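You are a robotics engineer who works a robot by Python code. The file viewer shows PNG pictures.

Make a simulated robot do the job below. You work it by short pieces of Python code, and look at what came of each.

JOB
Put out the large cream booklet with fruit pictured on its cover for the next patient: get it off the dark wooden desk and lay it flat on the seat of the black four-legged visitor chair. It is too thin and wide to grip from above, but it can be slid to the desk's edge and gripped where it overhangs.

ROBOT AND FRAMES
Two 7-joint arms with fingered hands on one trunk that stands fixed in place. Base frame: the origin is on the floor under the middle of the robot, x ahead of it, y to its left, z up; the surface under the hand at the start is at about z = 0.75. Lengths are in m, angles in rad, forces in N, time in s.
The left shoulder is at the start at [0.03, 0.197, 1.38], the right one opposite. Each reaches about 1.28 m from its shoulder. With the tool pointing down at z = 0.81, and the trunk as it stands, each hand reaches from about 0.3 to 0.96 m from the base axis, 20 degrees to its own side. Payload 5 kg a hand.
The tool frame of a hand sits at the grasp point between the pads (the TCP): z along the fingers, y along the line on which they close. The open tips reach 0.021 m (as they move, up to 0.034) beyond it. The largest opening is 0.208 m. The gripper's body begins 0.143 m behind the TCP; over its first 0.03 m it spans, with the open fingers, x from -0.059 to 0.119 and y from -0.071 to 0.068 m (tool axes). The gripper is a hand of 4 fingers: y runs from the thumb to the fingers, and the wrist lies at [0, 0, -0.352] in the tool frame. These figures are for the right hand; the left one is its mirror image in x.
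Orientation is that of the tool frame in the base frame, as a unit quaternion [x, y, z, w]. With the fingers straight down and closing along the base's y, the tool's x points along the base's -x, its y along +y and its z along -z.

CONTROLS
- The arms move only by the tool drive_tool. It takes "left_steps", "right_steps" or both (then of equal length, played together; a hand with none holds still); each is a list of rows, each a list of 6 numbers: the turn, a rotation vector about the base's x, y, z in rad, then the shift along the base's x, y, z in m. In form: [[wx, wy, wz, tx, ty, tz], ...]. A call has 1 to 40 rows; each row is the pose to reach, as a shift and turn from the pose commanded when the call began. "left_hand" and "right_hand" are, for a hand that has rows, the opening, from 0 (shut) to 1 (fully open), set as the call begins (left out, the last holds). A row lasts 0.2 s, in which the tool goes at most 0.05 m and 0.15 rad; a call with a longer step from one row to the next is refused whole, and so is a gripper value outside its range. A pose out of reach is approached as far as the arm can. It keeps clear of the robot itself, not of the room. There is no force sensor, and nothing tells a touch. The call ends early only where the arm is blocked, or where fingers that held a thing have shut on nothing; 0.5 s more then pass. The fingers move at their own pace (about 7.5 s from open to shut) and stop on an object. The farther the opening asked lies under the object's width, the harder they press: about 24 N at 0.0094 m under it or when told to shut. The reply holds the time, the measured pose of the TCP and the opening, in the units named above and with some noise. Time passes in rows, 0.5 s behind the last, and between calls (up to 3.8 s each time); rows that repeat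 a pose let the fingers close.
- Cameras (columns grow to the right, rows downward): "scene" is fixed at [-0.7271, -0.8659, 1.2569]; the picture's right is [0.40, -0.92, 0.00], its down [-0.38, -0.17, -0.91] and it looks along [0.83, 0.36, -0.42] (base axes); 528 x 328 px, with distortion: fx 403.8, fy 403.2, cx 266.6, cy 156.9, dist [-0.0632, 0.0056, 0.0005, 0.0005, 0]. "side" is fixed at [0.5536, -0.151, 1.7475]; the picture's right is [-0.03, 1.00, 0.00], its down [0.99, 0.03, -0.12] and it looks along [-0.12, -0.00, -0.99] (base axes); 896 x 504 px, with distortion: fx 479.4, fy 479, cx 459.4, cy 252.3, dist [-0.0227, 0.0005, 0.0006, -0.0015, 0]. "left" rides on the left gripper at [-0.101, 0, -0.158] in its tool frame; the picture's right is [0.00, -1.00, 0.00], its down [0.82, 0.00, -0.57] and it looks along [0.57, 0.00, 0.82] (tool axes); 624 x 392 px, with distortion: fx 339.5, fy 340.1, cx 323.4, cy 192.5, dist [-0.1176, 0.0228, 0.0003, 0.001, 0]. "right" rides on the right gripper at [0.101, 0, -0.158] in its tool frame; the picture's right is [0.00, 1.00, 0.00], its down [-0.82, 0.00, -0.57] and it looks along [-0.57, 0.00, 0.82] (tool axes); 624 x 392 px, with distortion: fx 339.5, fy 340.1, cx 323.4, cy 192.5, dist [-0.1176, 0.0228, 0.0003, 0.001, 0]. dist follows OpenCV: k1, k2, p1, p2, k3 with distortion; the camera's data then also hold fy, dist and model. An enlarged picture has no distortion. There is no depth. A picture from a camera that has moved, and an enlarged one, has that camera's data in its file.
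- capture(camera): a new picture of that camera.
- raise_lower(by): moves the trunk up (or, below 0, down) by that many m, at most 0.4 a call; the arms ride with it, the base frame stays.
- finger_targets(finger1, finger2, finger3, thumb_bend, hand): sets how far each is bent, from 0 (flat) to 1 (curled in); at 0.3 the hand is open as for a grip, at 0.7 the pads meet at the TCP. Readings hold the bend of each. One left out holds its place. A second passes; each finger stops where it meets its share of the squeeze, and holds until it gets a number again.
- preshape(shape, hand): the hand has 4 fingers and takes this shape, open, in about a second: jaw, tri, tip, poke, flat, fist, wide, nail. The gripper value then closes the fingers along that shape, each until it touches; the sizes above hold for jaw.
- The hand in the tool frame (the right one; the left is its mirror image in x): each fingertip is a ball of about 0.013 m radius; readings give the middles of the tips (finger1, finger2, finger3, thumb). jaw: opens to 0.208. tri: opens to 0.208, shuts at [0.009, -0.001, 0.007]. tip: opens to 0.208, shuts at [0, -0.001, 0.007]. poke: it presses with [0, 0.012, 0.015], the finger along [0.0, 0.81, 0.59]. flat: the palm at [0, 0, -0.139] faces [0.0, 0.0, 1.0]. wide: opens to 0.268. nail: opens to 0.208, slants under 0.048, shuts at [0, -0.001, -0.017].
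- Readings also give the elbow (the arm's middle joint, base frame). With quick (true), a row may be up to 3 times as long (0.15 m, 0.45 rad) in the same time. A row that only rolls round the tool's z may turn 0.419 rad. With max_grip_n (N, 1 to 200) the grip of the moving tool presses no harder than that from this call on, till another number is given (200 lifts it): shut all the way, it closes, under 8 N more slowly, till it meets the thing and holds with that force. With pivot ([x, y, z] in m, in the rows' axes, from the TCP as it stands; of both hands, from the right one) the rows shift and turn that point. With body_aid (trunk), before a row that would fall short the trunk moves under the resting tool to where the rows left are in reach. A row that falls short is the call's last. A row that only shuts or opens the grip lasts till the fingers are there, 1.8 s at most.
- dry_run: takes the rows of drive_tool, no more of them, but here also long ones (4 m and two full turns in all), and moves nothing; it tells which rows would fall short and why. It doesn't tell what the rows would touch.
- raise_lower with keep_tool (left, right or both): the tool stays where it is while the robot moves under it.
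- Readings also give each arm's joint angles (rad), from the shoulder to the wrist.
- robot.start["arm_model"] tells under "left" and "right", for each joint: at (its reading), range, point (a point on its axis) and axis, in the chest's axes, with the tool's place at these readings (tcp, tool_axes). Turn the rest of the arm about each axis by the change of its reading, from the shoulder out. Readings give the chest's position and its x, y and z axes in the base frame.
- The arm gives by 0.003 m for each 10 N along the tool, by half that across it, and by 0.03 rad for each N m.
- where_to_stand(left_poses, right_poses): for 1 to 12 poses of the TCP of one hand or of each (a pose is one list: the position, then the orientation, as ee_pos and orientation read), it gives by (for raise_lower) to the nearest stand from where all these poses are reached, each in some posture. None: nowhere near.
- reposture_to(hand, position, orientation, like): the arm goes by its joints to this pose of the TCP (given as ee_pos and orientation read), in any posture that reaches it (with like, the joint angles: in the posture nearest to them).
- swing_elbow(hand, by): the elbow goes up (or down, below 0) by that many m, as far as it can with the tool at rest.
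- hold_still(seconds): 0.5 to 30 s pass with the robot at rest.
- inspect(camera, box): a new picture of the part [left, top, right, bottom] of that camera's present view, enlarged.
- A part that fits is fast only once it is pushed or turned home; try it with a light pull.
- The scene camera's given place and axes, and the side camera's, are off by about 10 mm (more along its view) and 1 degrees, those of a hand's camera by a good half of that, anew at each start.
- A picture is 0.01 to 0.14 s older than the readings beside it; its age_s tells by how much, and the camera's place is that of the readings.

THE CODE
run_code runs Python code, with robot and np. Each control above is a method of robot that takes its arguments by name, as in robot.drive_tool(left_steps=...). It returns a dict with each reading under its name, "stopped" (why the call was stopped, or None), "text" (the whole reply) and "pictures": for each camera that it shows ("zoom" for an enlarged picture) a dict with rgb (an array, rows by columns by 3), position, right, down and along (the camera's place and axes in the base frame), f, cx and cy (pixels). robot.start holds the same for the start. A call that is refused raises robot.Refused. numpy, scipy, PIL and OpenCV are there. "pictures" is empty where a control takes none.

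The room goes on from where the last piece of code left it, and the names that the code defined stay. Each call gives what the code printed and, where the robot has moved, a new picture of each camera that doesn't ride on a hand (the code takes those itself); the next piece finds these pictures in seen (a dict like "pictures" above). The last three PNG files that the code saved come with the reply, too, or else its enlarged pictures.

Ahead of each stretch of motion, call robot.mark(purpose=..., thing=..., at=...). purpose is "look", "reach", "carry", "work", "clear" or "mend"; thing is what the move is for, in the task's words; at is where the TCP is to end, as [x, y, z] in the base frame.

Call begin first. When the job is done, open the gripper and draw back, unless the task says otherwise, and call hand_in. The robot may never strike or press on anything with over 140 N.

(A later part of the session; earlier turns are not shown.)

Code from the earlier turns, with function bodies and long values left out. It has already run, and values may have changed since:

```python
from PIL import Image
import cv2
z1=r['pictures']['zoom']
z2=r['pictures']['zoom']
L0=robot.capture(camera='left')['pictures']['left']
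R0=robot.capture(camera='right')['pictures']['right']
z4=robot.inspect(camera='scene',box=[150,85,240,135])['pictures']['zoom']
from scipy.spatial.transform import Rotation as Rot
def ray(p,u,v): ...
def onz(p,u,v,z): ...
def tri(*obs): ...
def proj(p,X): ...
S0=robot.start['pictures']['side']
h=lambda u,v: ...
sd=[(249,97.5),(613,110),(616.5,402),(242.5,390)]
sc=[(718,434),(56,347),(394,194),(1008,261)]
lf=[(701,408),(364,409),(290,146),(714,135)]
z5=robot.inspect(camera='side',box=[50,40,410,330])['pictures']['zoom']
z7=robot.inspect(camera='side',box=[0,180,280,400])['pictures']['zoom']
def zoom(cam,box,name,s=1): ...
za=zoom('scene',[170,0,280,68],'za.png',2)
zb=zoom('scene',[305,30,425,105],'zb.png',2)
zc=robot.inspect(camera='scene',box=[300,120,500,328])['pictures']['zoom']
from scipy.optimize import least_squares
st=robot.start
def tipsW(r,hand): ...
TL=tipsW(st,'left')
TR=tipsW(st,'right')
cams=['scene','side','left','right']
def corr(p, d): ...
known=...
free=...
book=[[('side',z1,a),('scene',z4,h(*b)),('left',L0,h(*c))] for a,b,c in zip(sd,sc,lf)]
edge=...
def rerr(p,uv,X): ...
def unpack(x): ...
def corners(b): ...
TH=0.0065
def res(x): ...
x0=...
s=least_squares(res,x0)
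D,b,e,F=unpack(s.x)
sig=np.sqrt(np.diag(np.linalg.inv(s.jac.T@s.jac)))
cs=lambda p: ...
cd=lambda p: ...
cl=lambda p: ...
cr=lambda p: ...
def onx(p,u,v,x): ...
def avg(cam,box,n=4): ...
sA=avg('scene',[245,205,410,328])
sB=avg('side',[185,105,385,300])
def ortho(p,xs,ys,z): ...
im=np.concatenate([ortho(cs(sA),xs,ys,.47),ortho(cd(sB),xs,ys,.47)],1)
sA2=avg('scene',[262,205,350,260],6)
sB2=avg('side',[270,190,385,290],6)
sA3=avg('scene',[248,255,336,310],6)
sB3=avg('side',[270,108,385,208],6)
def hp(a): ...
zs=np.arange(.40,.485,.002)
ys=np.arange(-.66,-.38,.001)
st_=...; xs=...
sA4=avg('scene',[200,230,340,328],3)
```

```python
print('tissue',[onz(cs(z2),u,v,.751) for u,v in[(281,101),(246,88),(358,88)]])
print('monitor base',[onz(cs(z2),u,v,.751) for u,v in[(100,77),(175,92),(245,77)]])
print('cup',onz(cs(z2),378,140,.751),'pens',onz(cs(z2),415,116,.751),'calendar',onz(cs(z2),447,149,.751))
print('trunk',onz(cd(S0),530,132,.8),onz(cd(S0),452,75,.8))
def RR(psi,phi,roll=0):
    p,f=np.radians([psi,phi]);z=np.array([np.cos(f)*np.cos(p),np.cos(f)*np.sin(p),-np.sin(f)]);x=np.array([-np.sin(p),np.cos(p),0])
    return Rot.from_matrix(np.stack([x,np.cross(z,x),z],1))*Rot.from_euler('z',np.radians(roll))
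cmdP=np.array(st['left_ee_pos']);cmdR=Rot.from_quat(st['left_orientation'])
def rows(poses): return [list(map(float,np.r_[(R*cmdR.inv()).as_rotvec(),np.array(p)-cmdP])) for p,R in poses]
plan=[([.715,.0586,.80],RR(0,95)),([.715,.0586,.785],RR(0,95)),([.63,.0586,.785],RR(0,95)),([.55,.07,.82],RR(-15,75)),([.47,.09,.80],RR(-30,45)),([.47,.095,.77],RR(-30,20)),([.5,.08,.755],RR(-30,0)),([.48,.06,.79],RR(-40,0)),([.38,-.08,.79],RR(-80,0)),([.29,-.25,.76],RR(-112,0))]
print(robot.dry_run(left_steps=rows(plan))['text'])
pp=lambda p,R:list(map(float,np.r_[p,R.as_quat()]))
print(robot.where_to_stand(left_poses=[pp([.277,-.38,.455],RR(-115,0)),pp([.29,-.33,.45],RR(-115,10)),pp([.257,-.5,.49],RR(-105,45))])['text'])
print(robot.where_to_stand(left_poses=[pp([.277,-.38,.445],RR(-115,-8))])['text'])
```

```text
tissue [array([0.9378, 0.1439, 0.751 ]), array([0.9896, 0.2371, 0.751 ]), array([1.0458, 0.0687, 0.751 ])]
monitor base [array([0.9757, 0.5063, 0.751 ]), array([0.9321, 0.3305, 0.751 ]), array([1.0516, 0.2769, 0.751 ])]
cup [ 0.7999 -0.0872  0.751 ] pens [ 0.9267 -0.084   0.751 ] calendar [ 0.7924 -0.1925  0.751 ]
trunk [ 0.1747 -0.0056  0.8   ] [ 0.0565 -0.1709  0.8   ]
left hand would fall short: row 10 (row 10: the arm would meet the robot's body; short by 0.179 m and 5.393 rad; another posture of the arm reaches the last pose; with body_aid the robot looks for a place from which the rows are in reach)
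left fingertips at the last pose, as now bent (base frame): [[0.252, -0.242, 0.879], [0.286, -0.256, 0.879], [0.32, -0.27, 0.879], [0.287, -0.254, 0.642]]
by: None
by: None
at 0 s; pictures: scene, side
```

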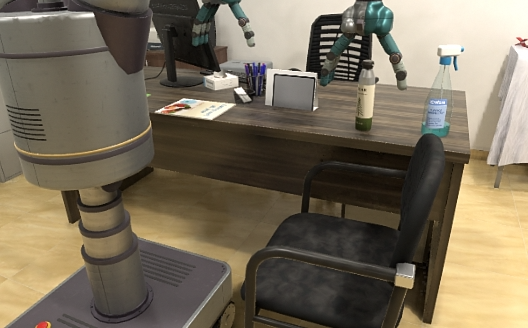

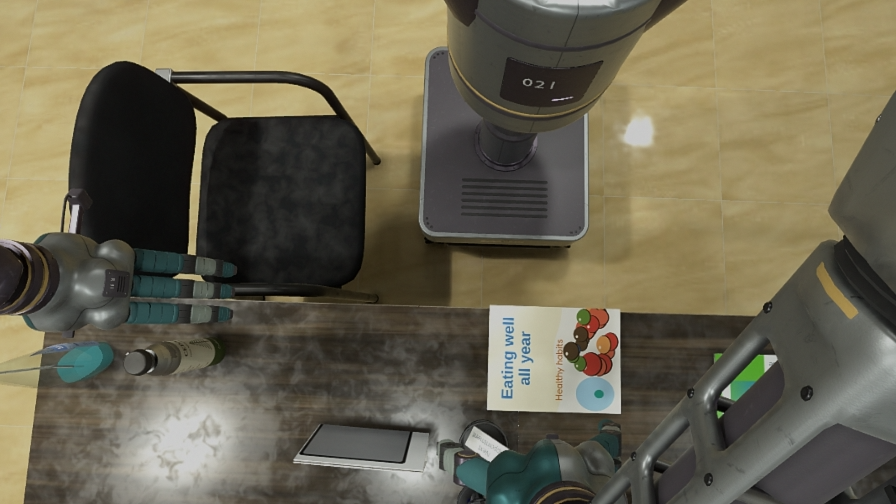

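```python
import time
def wts(hand,poses):
    r=robot.where_to_stand(**{hand+'_poses':[pp(p,R) for p,R in poses]});return r.get('by',r['text'])
t=time.time();print(robot.where_to_stand(left_poses=[pp([.3,-.38,.455],RR(-90,10))]),time.time()-t)
for hand in('left','right'):
  for x in(.26,.33):
    for phi in(0,15,30):
        print(hand,x,phi,[(psi,wts(hand,[([x,-.39,.455],RR(psi,phi))])) for psi in(-60,-75,-90,-105,-120,-140)])
print(time.time()-t)
```

```text
{'stopped': None, 'text': 'by: None', 'by': None, 'pictures': {}} 0.15204191207885742
left 0.26 0 [(-60, None), (-75, None), (-90, None), (-105, None), (-120, None), (-140, None)]
left 0.26 15 [(-60, None), (-75, None), (-90, None), (-105, -0.2), (-120, -0.2), (-140, None)]
left 0.26 30 [(-60, None), (-75, None), (-90, -0.2), (-105, -0.2), (-120, -0.2), (-140, -0.2)]
left 0.33 0 [(-60, None), (-75, None), (-90, None), (-105, None), (-120, None), (-140, None)]
left 0.33 15 [(-60, None), (-75, None), (-90, -0.2), (-105, -0.2), (-120, -0.2), (-140, None)]
left 0.33 30 [(-60, None), (-75, -0.2), (-90, -0.2), (-105, -0.2), (-120, -0.2), (-140, -0.2)]
right 0.26 0 [(-60, None), (-75, None), (-90, None), (-105, None), (-120, None), (-140, None)]
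right 0.26 15 [(-60, None), (-75, None), (-90, -0.2), (-105, -0.2), (-120, -0.2), (-140, -0.2)]
right 0.26 30 [(-60, None), (-75, -0.1), (-90, -0.1), (-105, -0.1), (-120, -0.2), (-140, -0.2)]
right 0.33 0 [(-60, None), (-75, None), (-90, None), (-105, None), (-120, None), (-140, None)]
right 0.33 15 [(-60, None), (-75, -0.2), (-90, -0.2), (-105, -0.2), (-120, -0.2), (-140, -0.2)]
right 0.33 30 [(-60, -0.1), (-75, -0.1), (-90, -0.1), (-105, -0.2), (-120, -0.2), (-140, -0.2)]
11.438791513442993
at 0 s; pictures: scene, side
```

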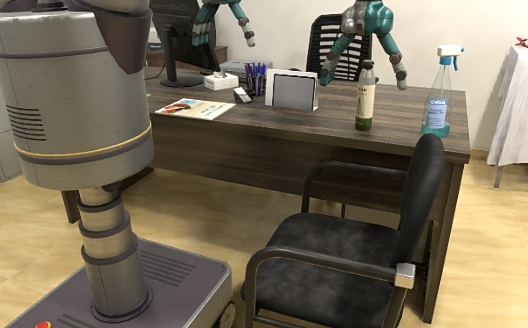

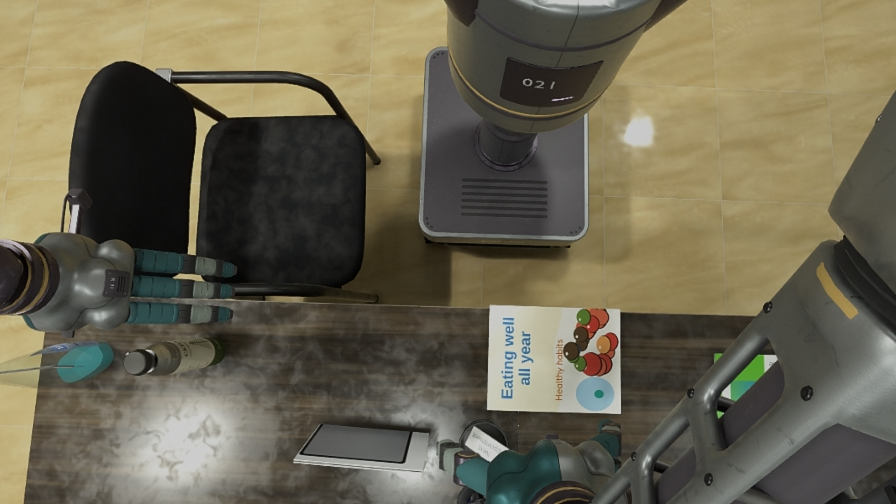

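```python
AM=st['arm_model'];CA=np.array(st['chest axes']).T;CP=np.array(st['chest position'])
def fk(q,hand='left',dz=0):
    m=AM[hand];R=np.eye(3);t=np.zeros(3);pts=[]
    for i in range(7):
        p=np.array(m['point'][i]);a=np.array(m['axis'][i]);a=a/np.linalg.norm(a)
        pts.append(R@p+t)
        Ri=Rot.from_rotvec(a*(q[i]-m['at'][i])).as_matrix();t=R@(p-Ri@p)+t;R=R@Ri
    W=lambda p:CA@p+CP+[0,0,dz]
    return W(R@np.array(m['tcp'])+t),Rot.from_matrix(CA@R@np.array(m['tool_axes']).T),np.array([W(p) for p in pts])
def ik(p,R,q0,hand='left',dz=0,w=.01):
    rg=np.array(AM[hand]['range']);lo=rg[:,0]+.02;hi=rg[:,1]-.02;q0=np.clip(q0,lo+1e-6,hi-1e-6)
    def f(q):
        P,Q,_=fk(q,hand,dz);return np.r_[P-p,.3*(Q*R.inv()).as_rotvec(),w*(q-q0)]
    s=least_squares(f,q0,bounds=(lo,hi),max_nfev=40);return s.x,np.linalg.norm(s.fun[:6])
q=np.array(AM['left']['at']);print(fk(q)[0])
keys=[(.752,-.031,1.02,90,90,0),(.715,.0586,.785,0,95,0),(.63,.0586,.785,0,95,0),(.47,.09,.80,-30,45,0),(.47,.095,.77,-30,20,0),(.5,.08,.755,-30,0,0),(.48,.06,.79,-40,0,0),(.38,-.08,.79,-80,0,0),(.31,-.25,.76,-100,0,0),(.28,-.38,.72,-105,7,0),(.28,-.33,.68,-105,25,0),(.26,-.5,.72,-100,45,0)]
for a,b_ in zip(keys,keys[1:]):
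    for t in np.linspace(0,1,6)[1:]:
        k=np.array(a)*(1-t)+np.array(b_)*t;q,er=ik(k[:3],RR(k[3],k[4]),q,dz=k[5])
    P=fk(q,dz=k[5])[2];print(b_,q.round(2),round(er,4),'elb',P[3].round(2),'wr',P[5].round(2))
base=plan[:9]
for tail in([([.31,-.25,.76],RR(-100,0))],[([.31,-.25,.76],RR(-100,5)),([.28,-.38,.72],RR(-105,7))],[([.33,-.25,.78],RR(-90,5)),([.3,-.38,.72],RR(-95,8))]):
    print(robot.dry_run(left_steps=rows(base+tail))['text'])
```

```text
[ 0.7474 -0.028   1.0244]
(0.715, 0.0586, 0.785, 0, 95, 0) [-0.09  1.29 -0.03  1.36 -0.51  0.68  0.52] 0.0002 elb [0.5  0.19 1.48] wr [0.75 0.06 1.14]
(0.63, 0.0586, 0.785, 0, 95, 0) [-0.15  1.2  -0.1   1.64 -0.54  0.49  0.62] 0.0001 elb [0.49 0.18 1.52] wr [0.66 0.06 1.14]
(0.47, 0.09, 0.8, -30, 45, 0) [-0.45  1.65 -0.63  2.44 -0.29 -1.61  0.15] 0.0003 elb [ 0.47 -0.    1.37] wr [0.25 0.21 1.05]
(0.47, 0.095, 0.77, -30, 20, 0) [ 0.13  1.79 -0.49  2.15 -0.61 -1.99 -0.34] 0.0004 elb [0.48 0.23 1.22] wr [0.18 0.26 0.89]
(0.5, 0.08, 0.755, -30, 0, 0) [ 0.46  1.89 -0.35  1.78 -0.97 -1.99 -0.52] 0.0001 elb [0.42 0.33 1.13] wr [0.2  0.26 0.76]
(0.48, 0.06, 0.79, -40, 0, 0) [ 0.38  1.83 -0.43  1.85 -1.08 -1.99 -0.52] 0.0 elb [0.44 0.32 1.17] wr [0.21 0.29 0.79]
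(0.38, -0.08, 0.79, -80, 0, 0) [ 0.05  1.87 -0.54  1.74 -1.39 -1.85 -0.42] 0.0 elb [0.47 0.18 1.2 ] wr [0.32 0.27 0.79]
(0.31, -0.25, 0.76, -100, 0, 0) [-0.21  1.97 -0.4   1.57 -1.41 -1.66 -0.29] 0.0 elb [0.45 0.05 1.19] wr [0.37 0.1  0.76]
(0.28, -0.38, 0.72, -105, 7, 0) [-0.4   2.01 -0.26  1.46 -1.3  -1.42 -0.19] 0.0 elb [ 0.42 -0.03  1.2 ] wr [ 0.37 -0.04  0.76]
(0.28, -0.33, 0.68, -105, 25, 0) [-0.5   1.9  -0.3   1.68 -1.16 -1.22 -0.26] 0.0 elb [ 0.42 -0.06  1.27] wr [ 0.36 -0.02  0.83]
(0.26, -0.5, 0.72, -100, 45, 0) [-0.89  1.7  -0.07  1.71 -0.72 -0.68 -0.15] 0.0001 elb [ 0.33 -0.18  1.41] wr [ 0.3  -0.25  0.97]
left hand would fall short: row 10 (row 10: the arm would meet the robot's body; short by 0.17 m and 5.515 rad; another posture of the arm reaches the last pose; with body_aid the robot looks for a place from which the rows are in reach)
left fingertips at the last pose, as now bent (base frame): [[0.271, -0.25, 0.879], [0.308, -0.256, 0.879], [0.344, -0.263, 0.879], [0.308, -0.254, 0.642]]
left hand would fall short: row 10 (row 10: the arm would meet the robot's body; short by 0.17 m and 5.515 rad; another posture of the arm reaches the last pose; with body_aid the robot looks for a place from which the rows are in reach)
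left fingertips at the last pose, as now bent (base frame): [[0.238, -0.39, 0.837], [0.273, -0.4, 0.837], [0.309, -0.41, 0.837], [0.281, -0.37, 0.602]]
left hand would fall short: row 10 (row 10: the arm would meet the robot's body; short by 0.161 m and 5.585 rad; another posture of the arm reaches the last pose; with body_aid the robot looks for a place from which the rows are in reach)
left fingertips at the last pose, as now bent (base frame): [[0.26, -0.399, 0.837], [0.297, -0.403, 0.837], [0.334, -0.406, 0.837], [0.3, -0.368, 0.603]]
at 0 s; pictures: scene, side
```

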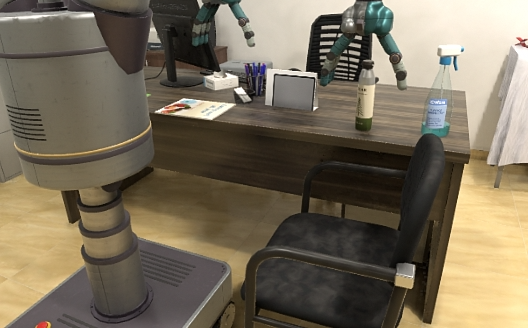

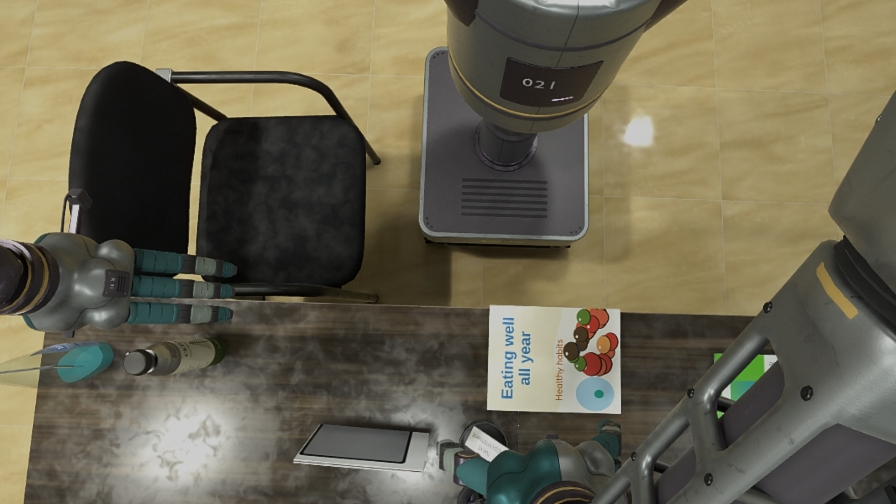

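```python
def rows(poses):
    out=[];prev=np.zeros(3)
    for p,R in poses:
        v=(R*cmdR.inv()).as_rotvec();n=np.linalg.norm(v)
        if n>1e-6:
            v2=v*(1-2*np.pi/n)
            if np.linalg.norm(v2-prev)<np.linalg.norm(v-prev):v=v2
        prev=v;out.append(list(map(float,np.r_[v,np.array(p)-cmdP])))
    return out
for psi in(-100,-110,-118):
  for zz,phi in((.72,7),(.71,6),(.70,5),(.72,10)):
    tail=[([.31,-.25,.78],RR(-100,3)),([.28,-.38,zz],RR(psi,phi)),([.28,-.33,.68],RR(psi,25)),([.26,-.5,.72],RR(-100,45))]
    print(psi,zz,phi,robot.dry_run(left_steps=rows(base+tail))['text'].split('\n')[0])
```

```text
-100 0.72 7 every row is in reach
-100 0.71 6 every row is in reach
-100 0.7 5 every row is in reach
-100 0.72 10 every row is in reach
-110 0.72 7 every row is in reach
-110 0.71 6 every row is in reach
-110 0.7 5 every row is in reach
-110 0.72 10 every row is in reach
-118 0.72 7 every row is in reach
-118 0.71 6 every row is in reach
-118 0.7 5 every row is in reach
-118 0.72 10 every row is in reach
at 0 s; pictures: scene, side
```

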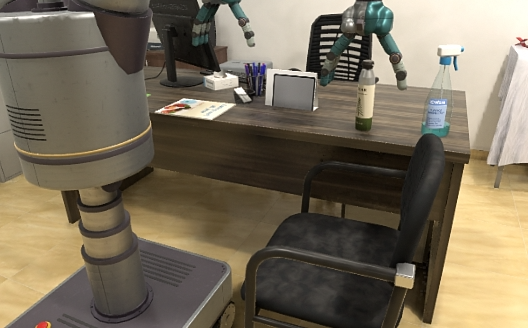

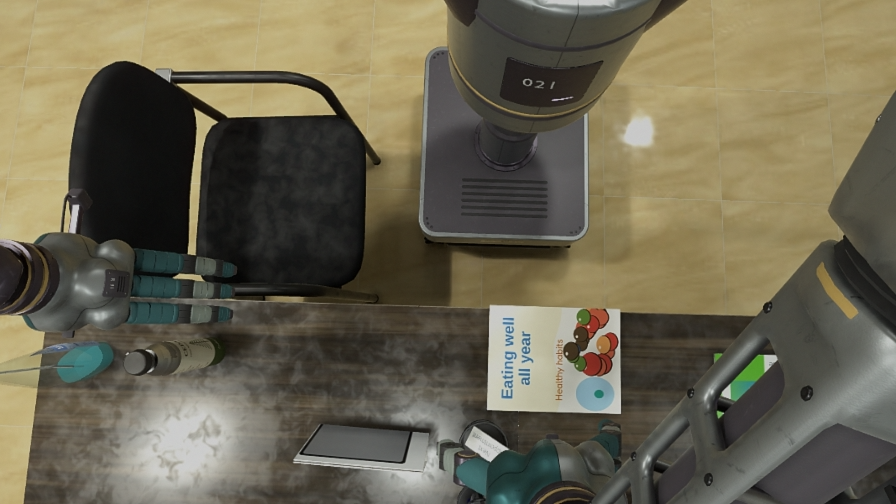

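```python
from scipy.interpolate import PchipInterpolator
cmdR=RR(90,90);cur=np.r_[cmdP,90,90,0]
def path(keys,n,ease=.6):
    K=np.array([cur]+[list(k)+[0]*(6-len(k)) for k in keys],float)
    d=np.diff(K,axis=0);L=np.sqrt((d[:,:3]**2).sum(1)+((np.radians(d[:,3:])*.3)**2).sum(1));s=np.r_[0,np.cumsum(L)]/L.sum()
    t=np.arange(1,n+1)/n;t=(1-ease)*t+ease*(3*t**2-2*t**3)
    return PchipInterpolator(s,K)(t)
def toposes(K): return [(k[:3],RR(*k[3:])) for k in K]
def show(r):
    print('t',r['time'],'stopped',r['stopped']);print('cmd',cur,'\npos',r['left_ee_pos'],'rot err',np.degrees((Rot.from_quat(r['left_orientation'])*cmdR.inv()).as_rotvec()).round(2),'w',r['left_gripper_width'],r['left_bend'])
    print('tips',r['left_fingertips']);print(tipsW(r,'left'));print('q',r['left_joint angles'],'elbow',r['left_elbow'],'trunk',r['trunk travel left (down, up)'],'right',r['right_ee_pos'])
def go(K,**kw):
    global cur,cmdP,cmdR,last
    r=robot.drive_tool(left_steps=rows(toposes(K)),**kw)
    cur=np.array(K[-1]);cmdP=cur[:3].copy();cmdR=RR(*cur[3:]);last=r;show(r)
    if r['stopped'] or 'short' in r['text']:print(r['text'])
    return r
def handpic(name):
    p=robot.capture(camera='left')['pictures']['left'];Image.fromarray(p['rgb']).resize((1248,784),Image.LANCZOS).save(name);return p
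K=path([(.725,.035,.92,30,93),(.712,.0586,.808,0,95)],21)
d=robot.dry_run(left_steps=rows(toposes(K)))['text'];print(d)
if d.startswith('every'):
    robot.mark(purpose='reach',thing='far edge of the cream booklet',at=[.712,.0586,.79])
    r=go(K,left_hand=.385);print(r['text'])
    L1=handpic('L1.png');z8=zoom('scene',[150,40,280,125],'z8.png',2)
```

```text
every row is in reach
left fingertips at the last pose, as now bent (base frame): [[0.827, 0.023, 0.792], [0.827, 0.06, 0.792], [0.827, 0.097, 0.792], [0.591, 0.06, 0.815]]
t 5.3 stopped None
cmd [ 0.712   0.0586  0.808  -0.     95.      0.    ] 
pos [0.7112, 0.059, 0.81] rot err [0.17 0.19 0.15] w 0.0804 [0.55, 0.55, 0.55, 0.54]
tips [[-0.0373, 0.0518, 0.0082], [0.0, 0.0525, 0.008], [0.0366, 0.0527, 0.0078], [-0.0006, -0.0553, 0.0056]]
[[0.7621 0.0219 0.797 ]
 [0.7628 0.0592 0.7973]
 [0.7629 0.0958 0.7976]
 [0.6556 0.0583 0.8094]]
q [-0.105, 1.223, -0.044, 1.428, -0.492, 0.672, 0.522] elbow [0.492, 0.197, 1.5097] trunk [-0.232, 0.258] right [0.5283, -0.6445, 0.9521]
time: 5.3
left_ee_pos: [0.7112, 0.059, 0.81]
left_orientation: [0.705, 0.707, -0.031, -0.033]
left_gripper_width: 0.0804
left_shape: jaw
left_bend: [0.55, 0.55, 0.55, 0.54]
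left_fingertips: [[-0.0373, 0.0518, 0.0082], [0.0, 0.0525, 0.008], [0.0366, 0.0527, 0.0078], [-0.0006, -0.0553, 0.0056]]
left_joint angles: [-0.105, 1.223, -0.044, 1.428, -0.492, 0.672, 0.522]
left_elbow: [0.492, 0.197, 1.5097]
right_ee_pos: [0.5283, -0.6445, 0.9521]
right_orientation: [0.0, 1.0, 0.001, -0.001]
right_gripper_width: 0.2081
right_shape: jaw
right_bend: [0.3, 0.3, 0.3, 0.3]
right_fingertips: [[0.0372, 0.1166, 0.0092], [-0.0003, 0.1157, 0.0088], [-0.0369, 0.1161, 0.0094], [-0.0002, -0.1187, 0.0059]]
right_joint angles: [0.616, 0.632, -0.157, 1.707, -0.297, 0.59, -2.075]
right_elbow: [0.2871, -0.5002, 1.6552]
left joints allow a turn about the tool's z of: [3.84, -3.491]
trunk travel left (down, up): [-0.232, 0.258]
chest position: [0.0048, -0.0025, 1.3764]
chest axes: [[1.0, 0.0, -0.0042], [0.0, 1.0, 0.002], [0.0042, -0.002, 1.0]]
at 5 s; pictures: scene, side, L1.png, z8.png
```

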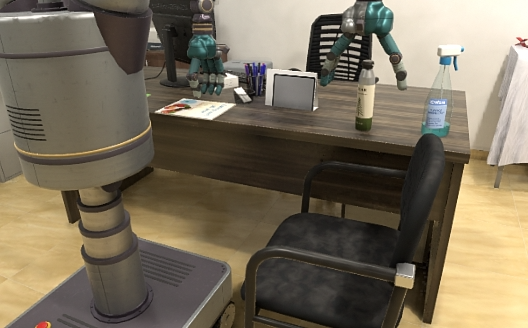

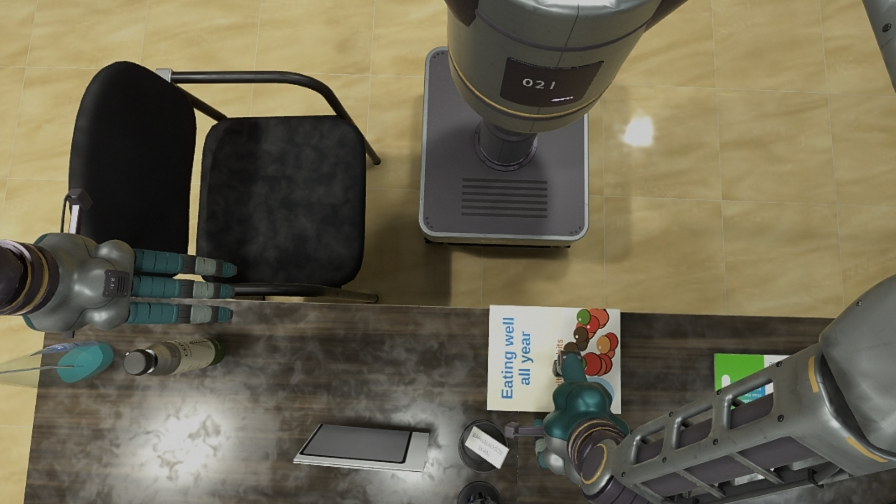

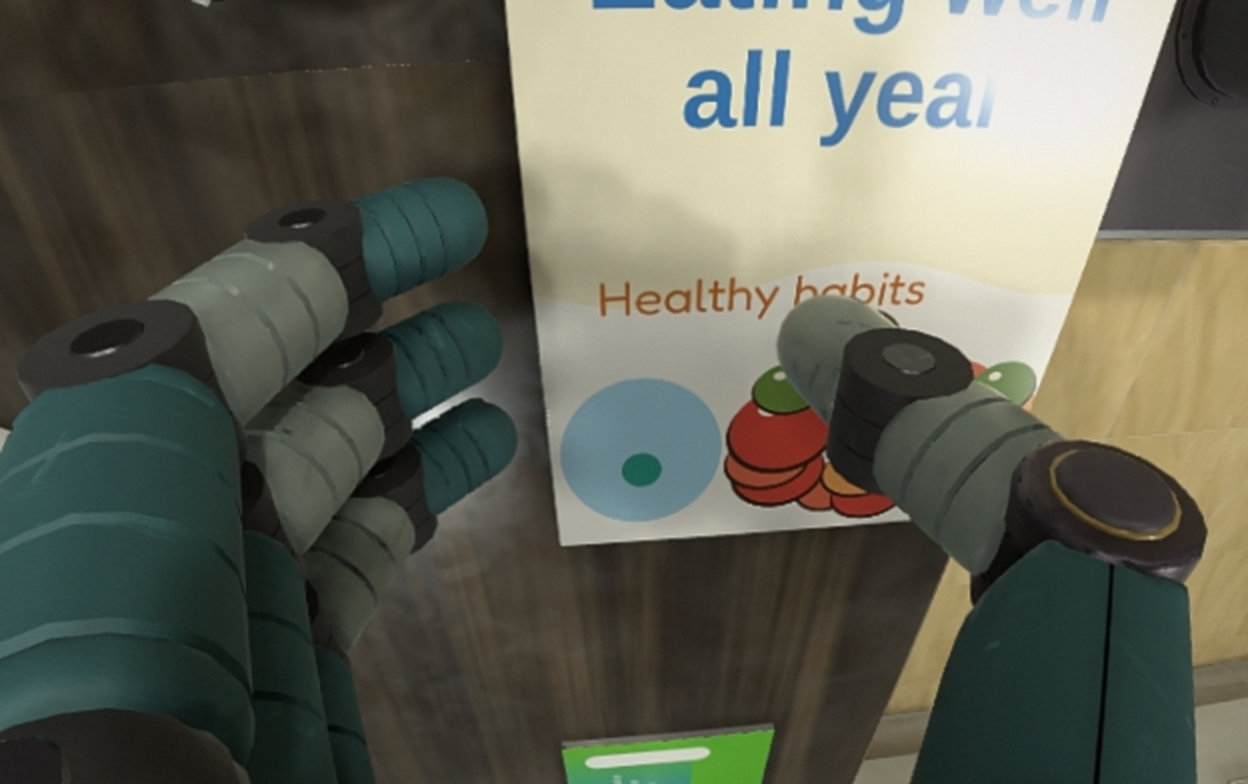

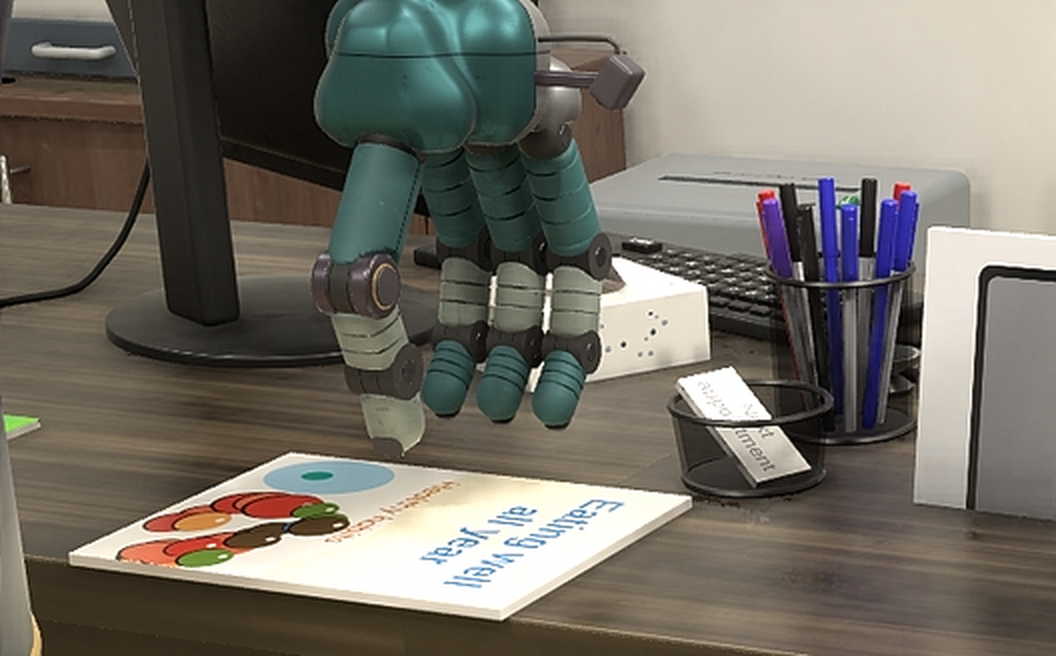

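```python
T1=tipsW(last,'left')
print(proj(cl(L1),T1)*2, proj(cs(z8),T1)*2)
known+=[('scene',z8,h(556,403),T1[0]),('scene',z8,h(498,398),T1[1]),('scene',z8,h(444,392),T1[2])]
book[2].append(('left',L1,h(561,546)))
free['dot']=[('left',L1,h(642,470)),('left',L0,h(367,200)),('side',z1,(555,346.5)),('scene',z4,h(436,229.5))]
free['H']=[('left',L1,h(602,284)),('left',L0,h(478,176.5)),('side',z1,(433,363))]
x0=np.r_[s.x[:33],np.concatenate([tri(*[(p,*uv) for c,p,uv in o])[0] for o in free.values()])]
s=least_squares(res,x0);D,b,e,F=unpack(s.x)
sig=np.sqrt(np.diag(np.linalg.inv(s.jac.T@s.jac)))
print(s.cost,len(s.fun));print(D);print('book',b,sig[24:30]);print('edge',e,sig[30:33]);print(F)
print([onz(cl(L1),*h(u,v),b[2]) for u,v in[(506,0),(561,546),(1176,0),(1040,385)]],onz(cl(L1),*h(905,660),b[2]-.006))
```

```text
[[446.4897 204.6088]
 [464.0843 328.1677]
 [480.7173 427.2606]
 [836.9801 330.5815]] [[553.5952 404.2663]
 [497.9288 398.1609]
 [443.7223 392.3878]
 [397.6335 424.8715]]
26.28475627278664 165
{'scene': array([ 0.0091, -0.0087,  0.0197, -0.0026,  0.0059, -0.008 ]), 'side': array([ 0.0031,  0.0104, -0.0045,  0.0033, -0.0056, -0.0001]), 'left': array([-0.0051, -0.0087,  0.0059,  0.0052,  0.0019, -0.0013]), 'right': array([-0.0028, -0.0002,  0.0087, -0.0004,  0.0022,  0.0037])}
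book [0.6387 0.06   0.757  0.0003 0.2099 0.2699] [0.0011 0.0011 0.0009 0.0029 0.0009 0.001 ]
edge [ 0.5402 -0.0033 -0.9894] [0.001  0.0024 0.0022]
[[ 0.6443 -0.6379  0.9925]
 [ 0.6315 -0.6564  0.9833]
 [ 0.015  -0.8596  0.6669]
 [ 0.7061  0.1508  0.7577]
 [ 0.7201  0.0674  0.7561]]
[array([ 0.7439, -0.0258,  0.757 ]), array([0.7444, 0.1961, 0.757 ]), array([ 0.536 , -0.0306,  0.757 ]), array([0.536 , 0.1186, 0.757 ])] [0.5443 0.3302 0.751 ]
at 5 s; pictures: none, as the robot has not moved
```

```python
robot.mark(purpose='reach',thing='far edge of the cream booklet',at=[.712,.060,.776])
r=go(path([(.712,.060,.776,0,95)],5))
L2=handpic('L2.png');z9=zoom('scene',[185,80,245,118],'z9.png',2)
```

```text
t 6.6 stopped None
cmd [ 0.712  0.06   0.776  0.    95.     0.   ] 
pos [0.7116, 0.0625, 0.7782] rot err [0.09 0.27 0.16] w 0.0804 [0.55, 0.55, 0.55, 0.54]
tips [[-0.0373, 0.0518, 0.0082], [0.0, 0.0525, 0.008], [0.0366, 0.0527, 0.0078], [-0.0006, -0.0553, 0.0056]]
[[0.7625 0.0254 0.7652]
 [0.7631 0.0627 0.7654]
 [0.7633 0.0993 0.7656]
 [0.656  0.0617 0.7777]]
q [-0.093, 1.279, -0.051, 1.389, -0.494, 0.653, 0.515] elbow [0.4992, 0.1906, 1.4847] trunk [-0.232, 0.258] right [0.5282, -0.6445, 0.9522]
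at 7 s; pictures: scene, side, L2.png, z9.png
```

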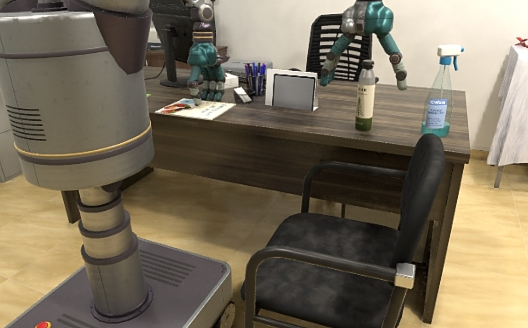

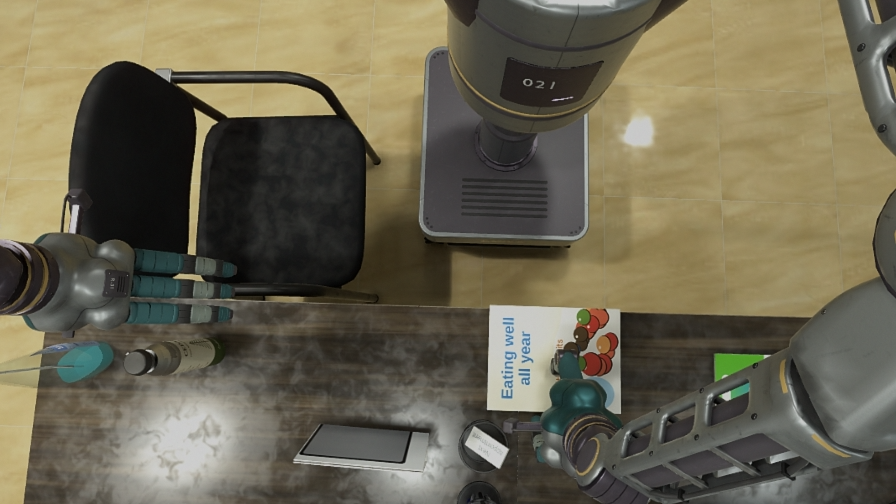

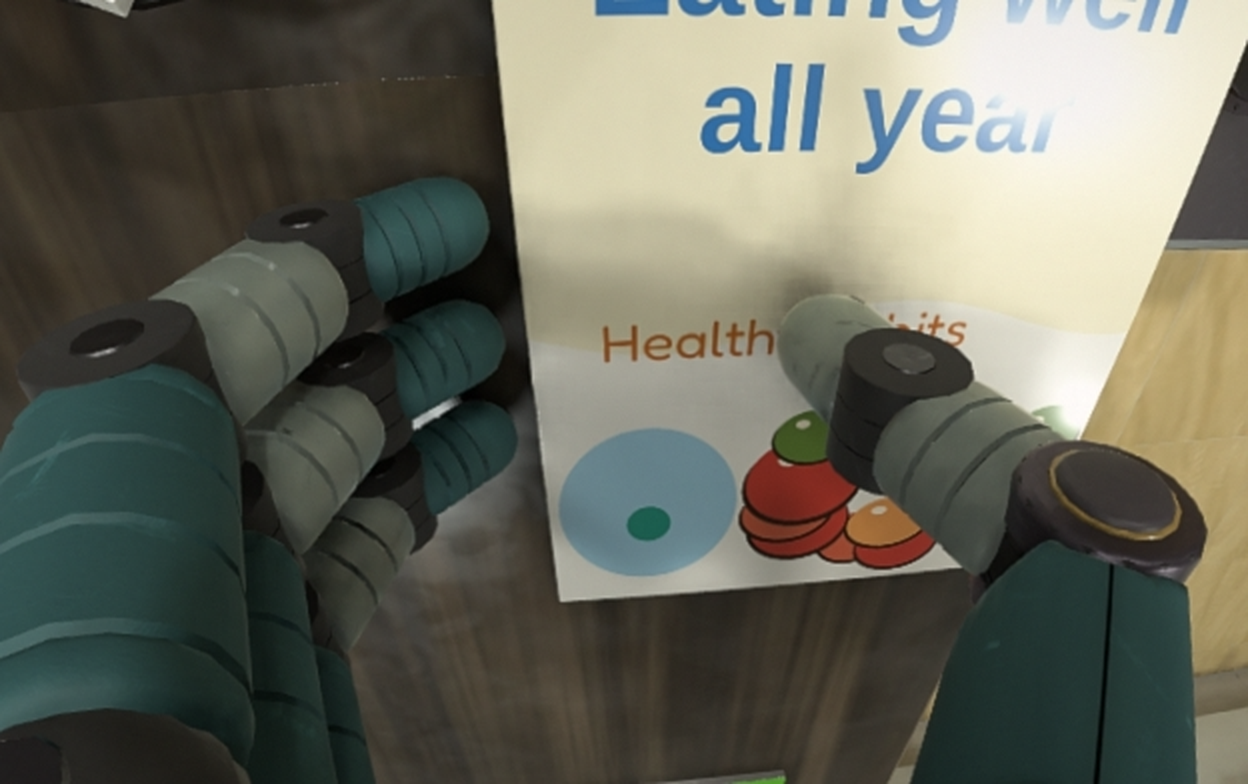

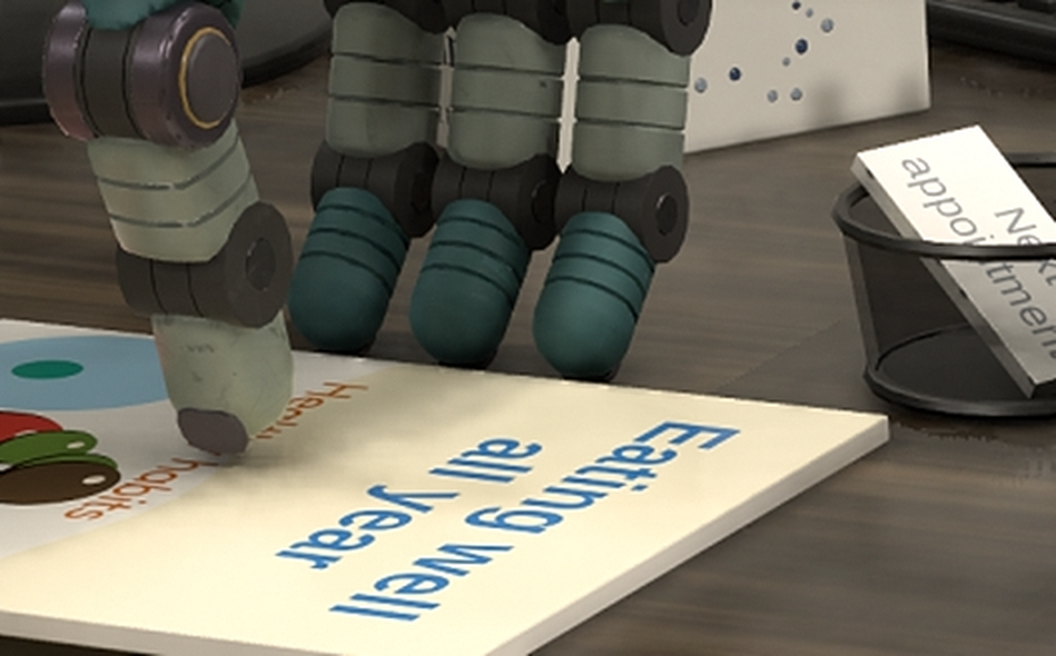

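```python
robot.mark(purpose='work',thing='slide the cream booklet to overhang the desk edge',at=[.643,.059,.775])
r=go(path([(.704,.0595,.775,0,95),(.643,.059,.775,0,95)],11))
L3=handpic('L3.png');z10=zoom('side',[440,240,680,420],'z10.png');z11=zoom('scene',[130,60,260,145],'z11.png',2)
```

```text
t 9.2 stopped None
cmd [ 0.643  0.059  0.775  0.    95.     0.   ] 
pos [0.6424, 0.0606, 0.7794] rot err [0.17 0.02 0.24] w 0.0806 [0.55, 0.55, 0.55, 0.54]
tips [[-0.0373, 0.0518, 0.0082], [-0.0001, 0.0531, 0.0082], [0.0368, 0.0535, 0.0075], [-0.0006, -0.0553, 0.0056]]
[[0.6934 0.0235 0.7666]
 [0.6946 0.0608 0.7666]
 [0.6949 0.0977 0.7674]
 [0.5868 0.0598 0.7787]]
q [-0.152, 1.213, -0.113, 1.62, -0.513, 0.489, 0.599] elbow [0.4873, 0.1793, 1.5195] trunk [-0.232, 0.258] right [0.5282, -0.6445, 0.9521]
at 9 s; pictures: scene, side, L3.png, z10.png, z11.png
```

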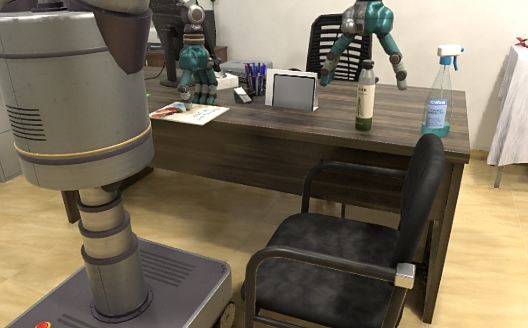

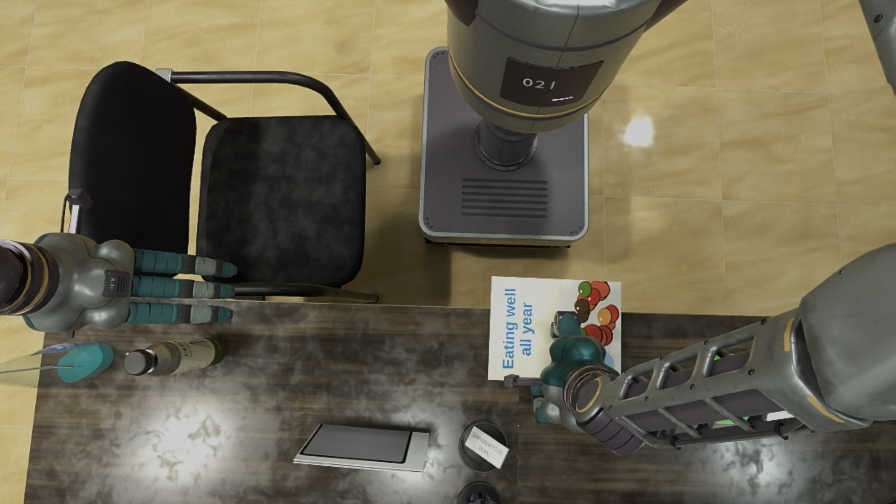

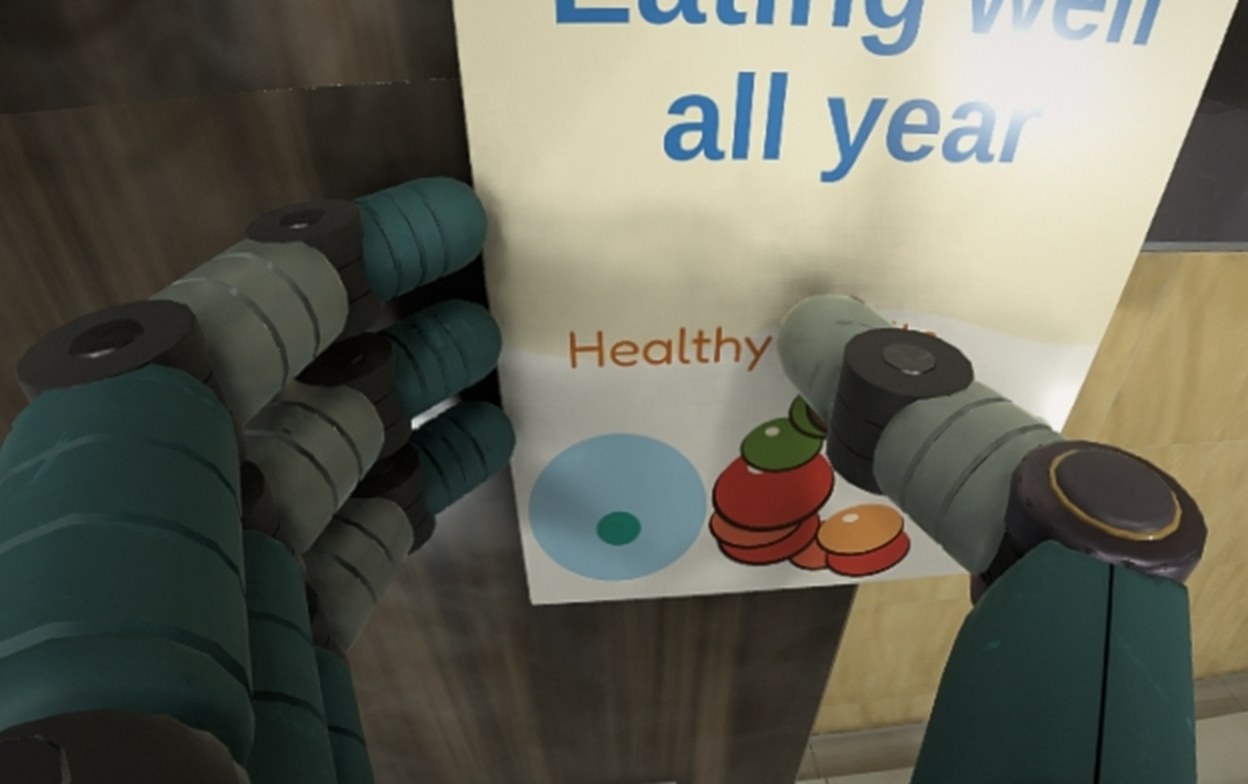

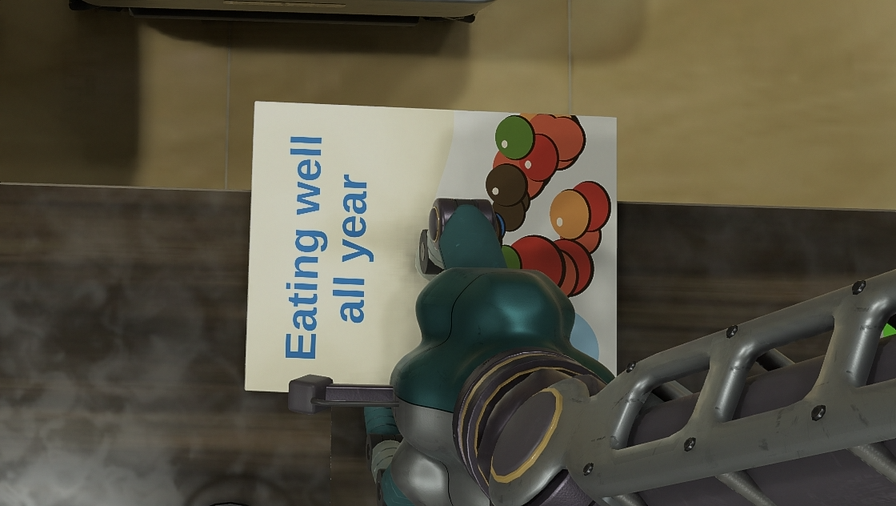

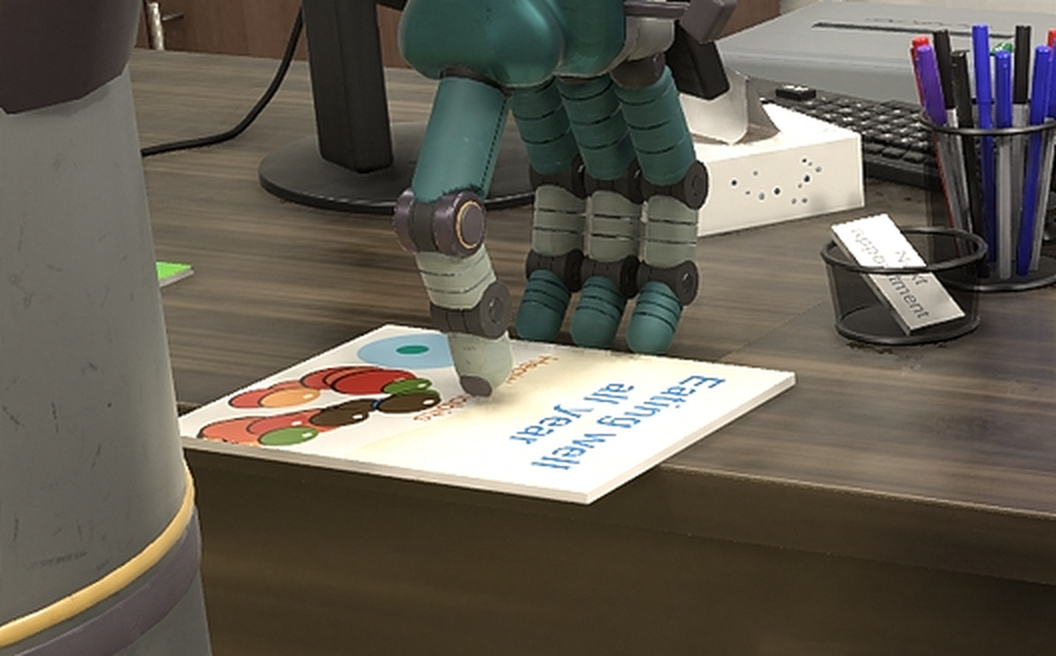

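```python
print([onz(cd(z10),u,v,.757) for u,v in[(255,101),(617,117),(245,390)]])
K=path([(.638,.06,.803,-1,93),(.55,.07,.825,-15,72),(.468,.092,.805,-29,45),(.468,.094,.772,-33,20),(.504,.073,.752,-33,0)],27)
th=np.array([k[:3]+RR(*k[3:]).apply([0,-.055,.006]) for k in K])
print('thumb clearance',np.min(np.hypot(np.maximum(.474-th[:,0],0),np.maximum(abs(th[:,2]+.003-.754)-.003,0)))-.016)
d=robot.dry_run(left_steps=rows(toposes(K)))['text'];print(d)
if d.startswith('every'):
    robot.mark(purpose='reach',thing='overhang of the cream booklet',at=[.504,.073,.754])
    r=go(K)
    L4=handpic('L4.png');z12=zoom('side',[440,150,760,400],'z12.png');z13=zoom('scene',[130,70,260,155],'z13.png',2)
```

```text
[array([ 0.4739, -0.0724,  0.757 ]), array([0.4768, 0.1978, 0.757 ]), array([ 0.6839, -0.0746,  0.757 ])]
thumb clearance 0.012146452015595895
every row is in reach
left fingertips at the last pose, as now bent (base frame): [[0.49, 0.039, 0.806], [0.51, 0.07, 0.807], [0.53, 0.101, 0.807], [0.507, 0.072, 0.699]]
t 15.1 stopped None
cmd [  0.504   0.073   0.752 -33.      0.      0.   ] 
pos [0.5035, 0.0744, 0.7551] rot err [-0.14 -0.08 -0.1 ] w 0.0806 [0.55, 0.54, 0.55, 0.54]
tips [[-0.0373, 0.0518, 0.0082], [-0.0001, 0.0531, 0.0082], [0.0368, 0.0535, 0.0075], [-0.0004, -0.0568, 0.0045]]
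[[0.4899 0.0388 0.807 ]
 [0.5102 0.07   0.8082]
 [0.5298 0.1013 0.8086]
 [0.5071 0.0715 0.6983]]
q [0.428, 1.885, -0.386, 1.763, -0.977, -1.991, -0.494] elbow [0.4258, 0.319, 1.1365] trunk [-0.232, 0.258] right [0.5282, -0.6445, 0.9521]
at 15 s; pictures: scene, side, L4.png, z12.png, z13.png
```

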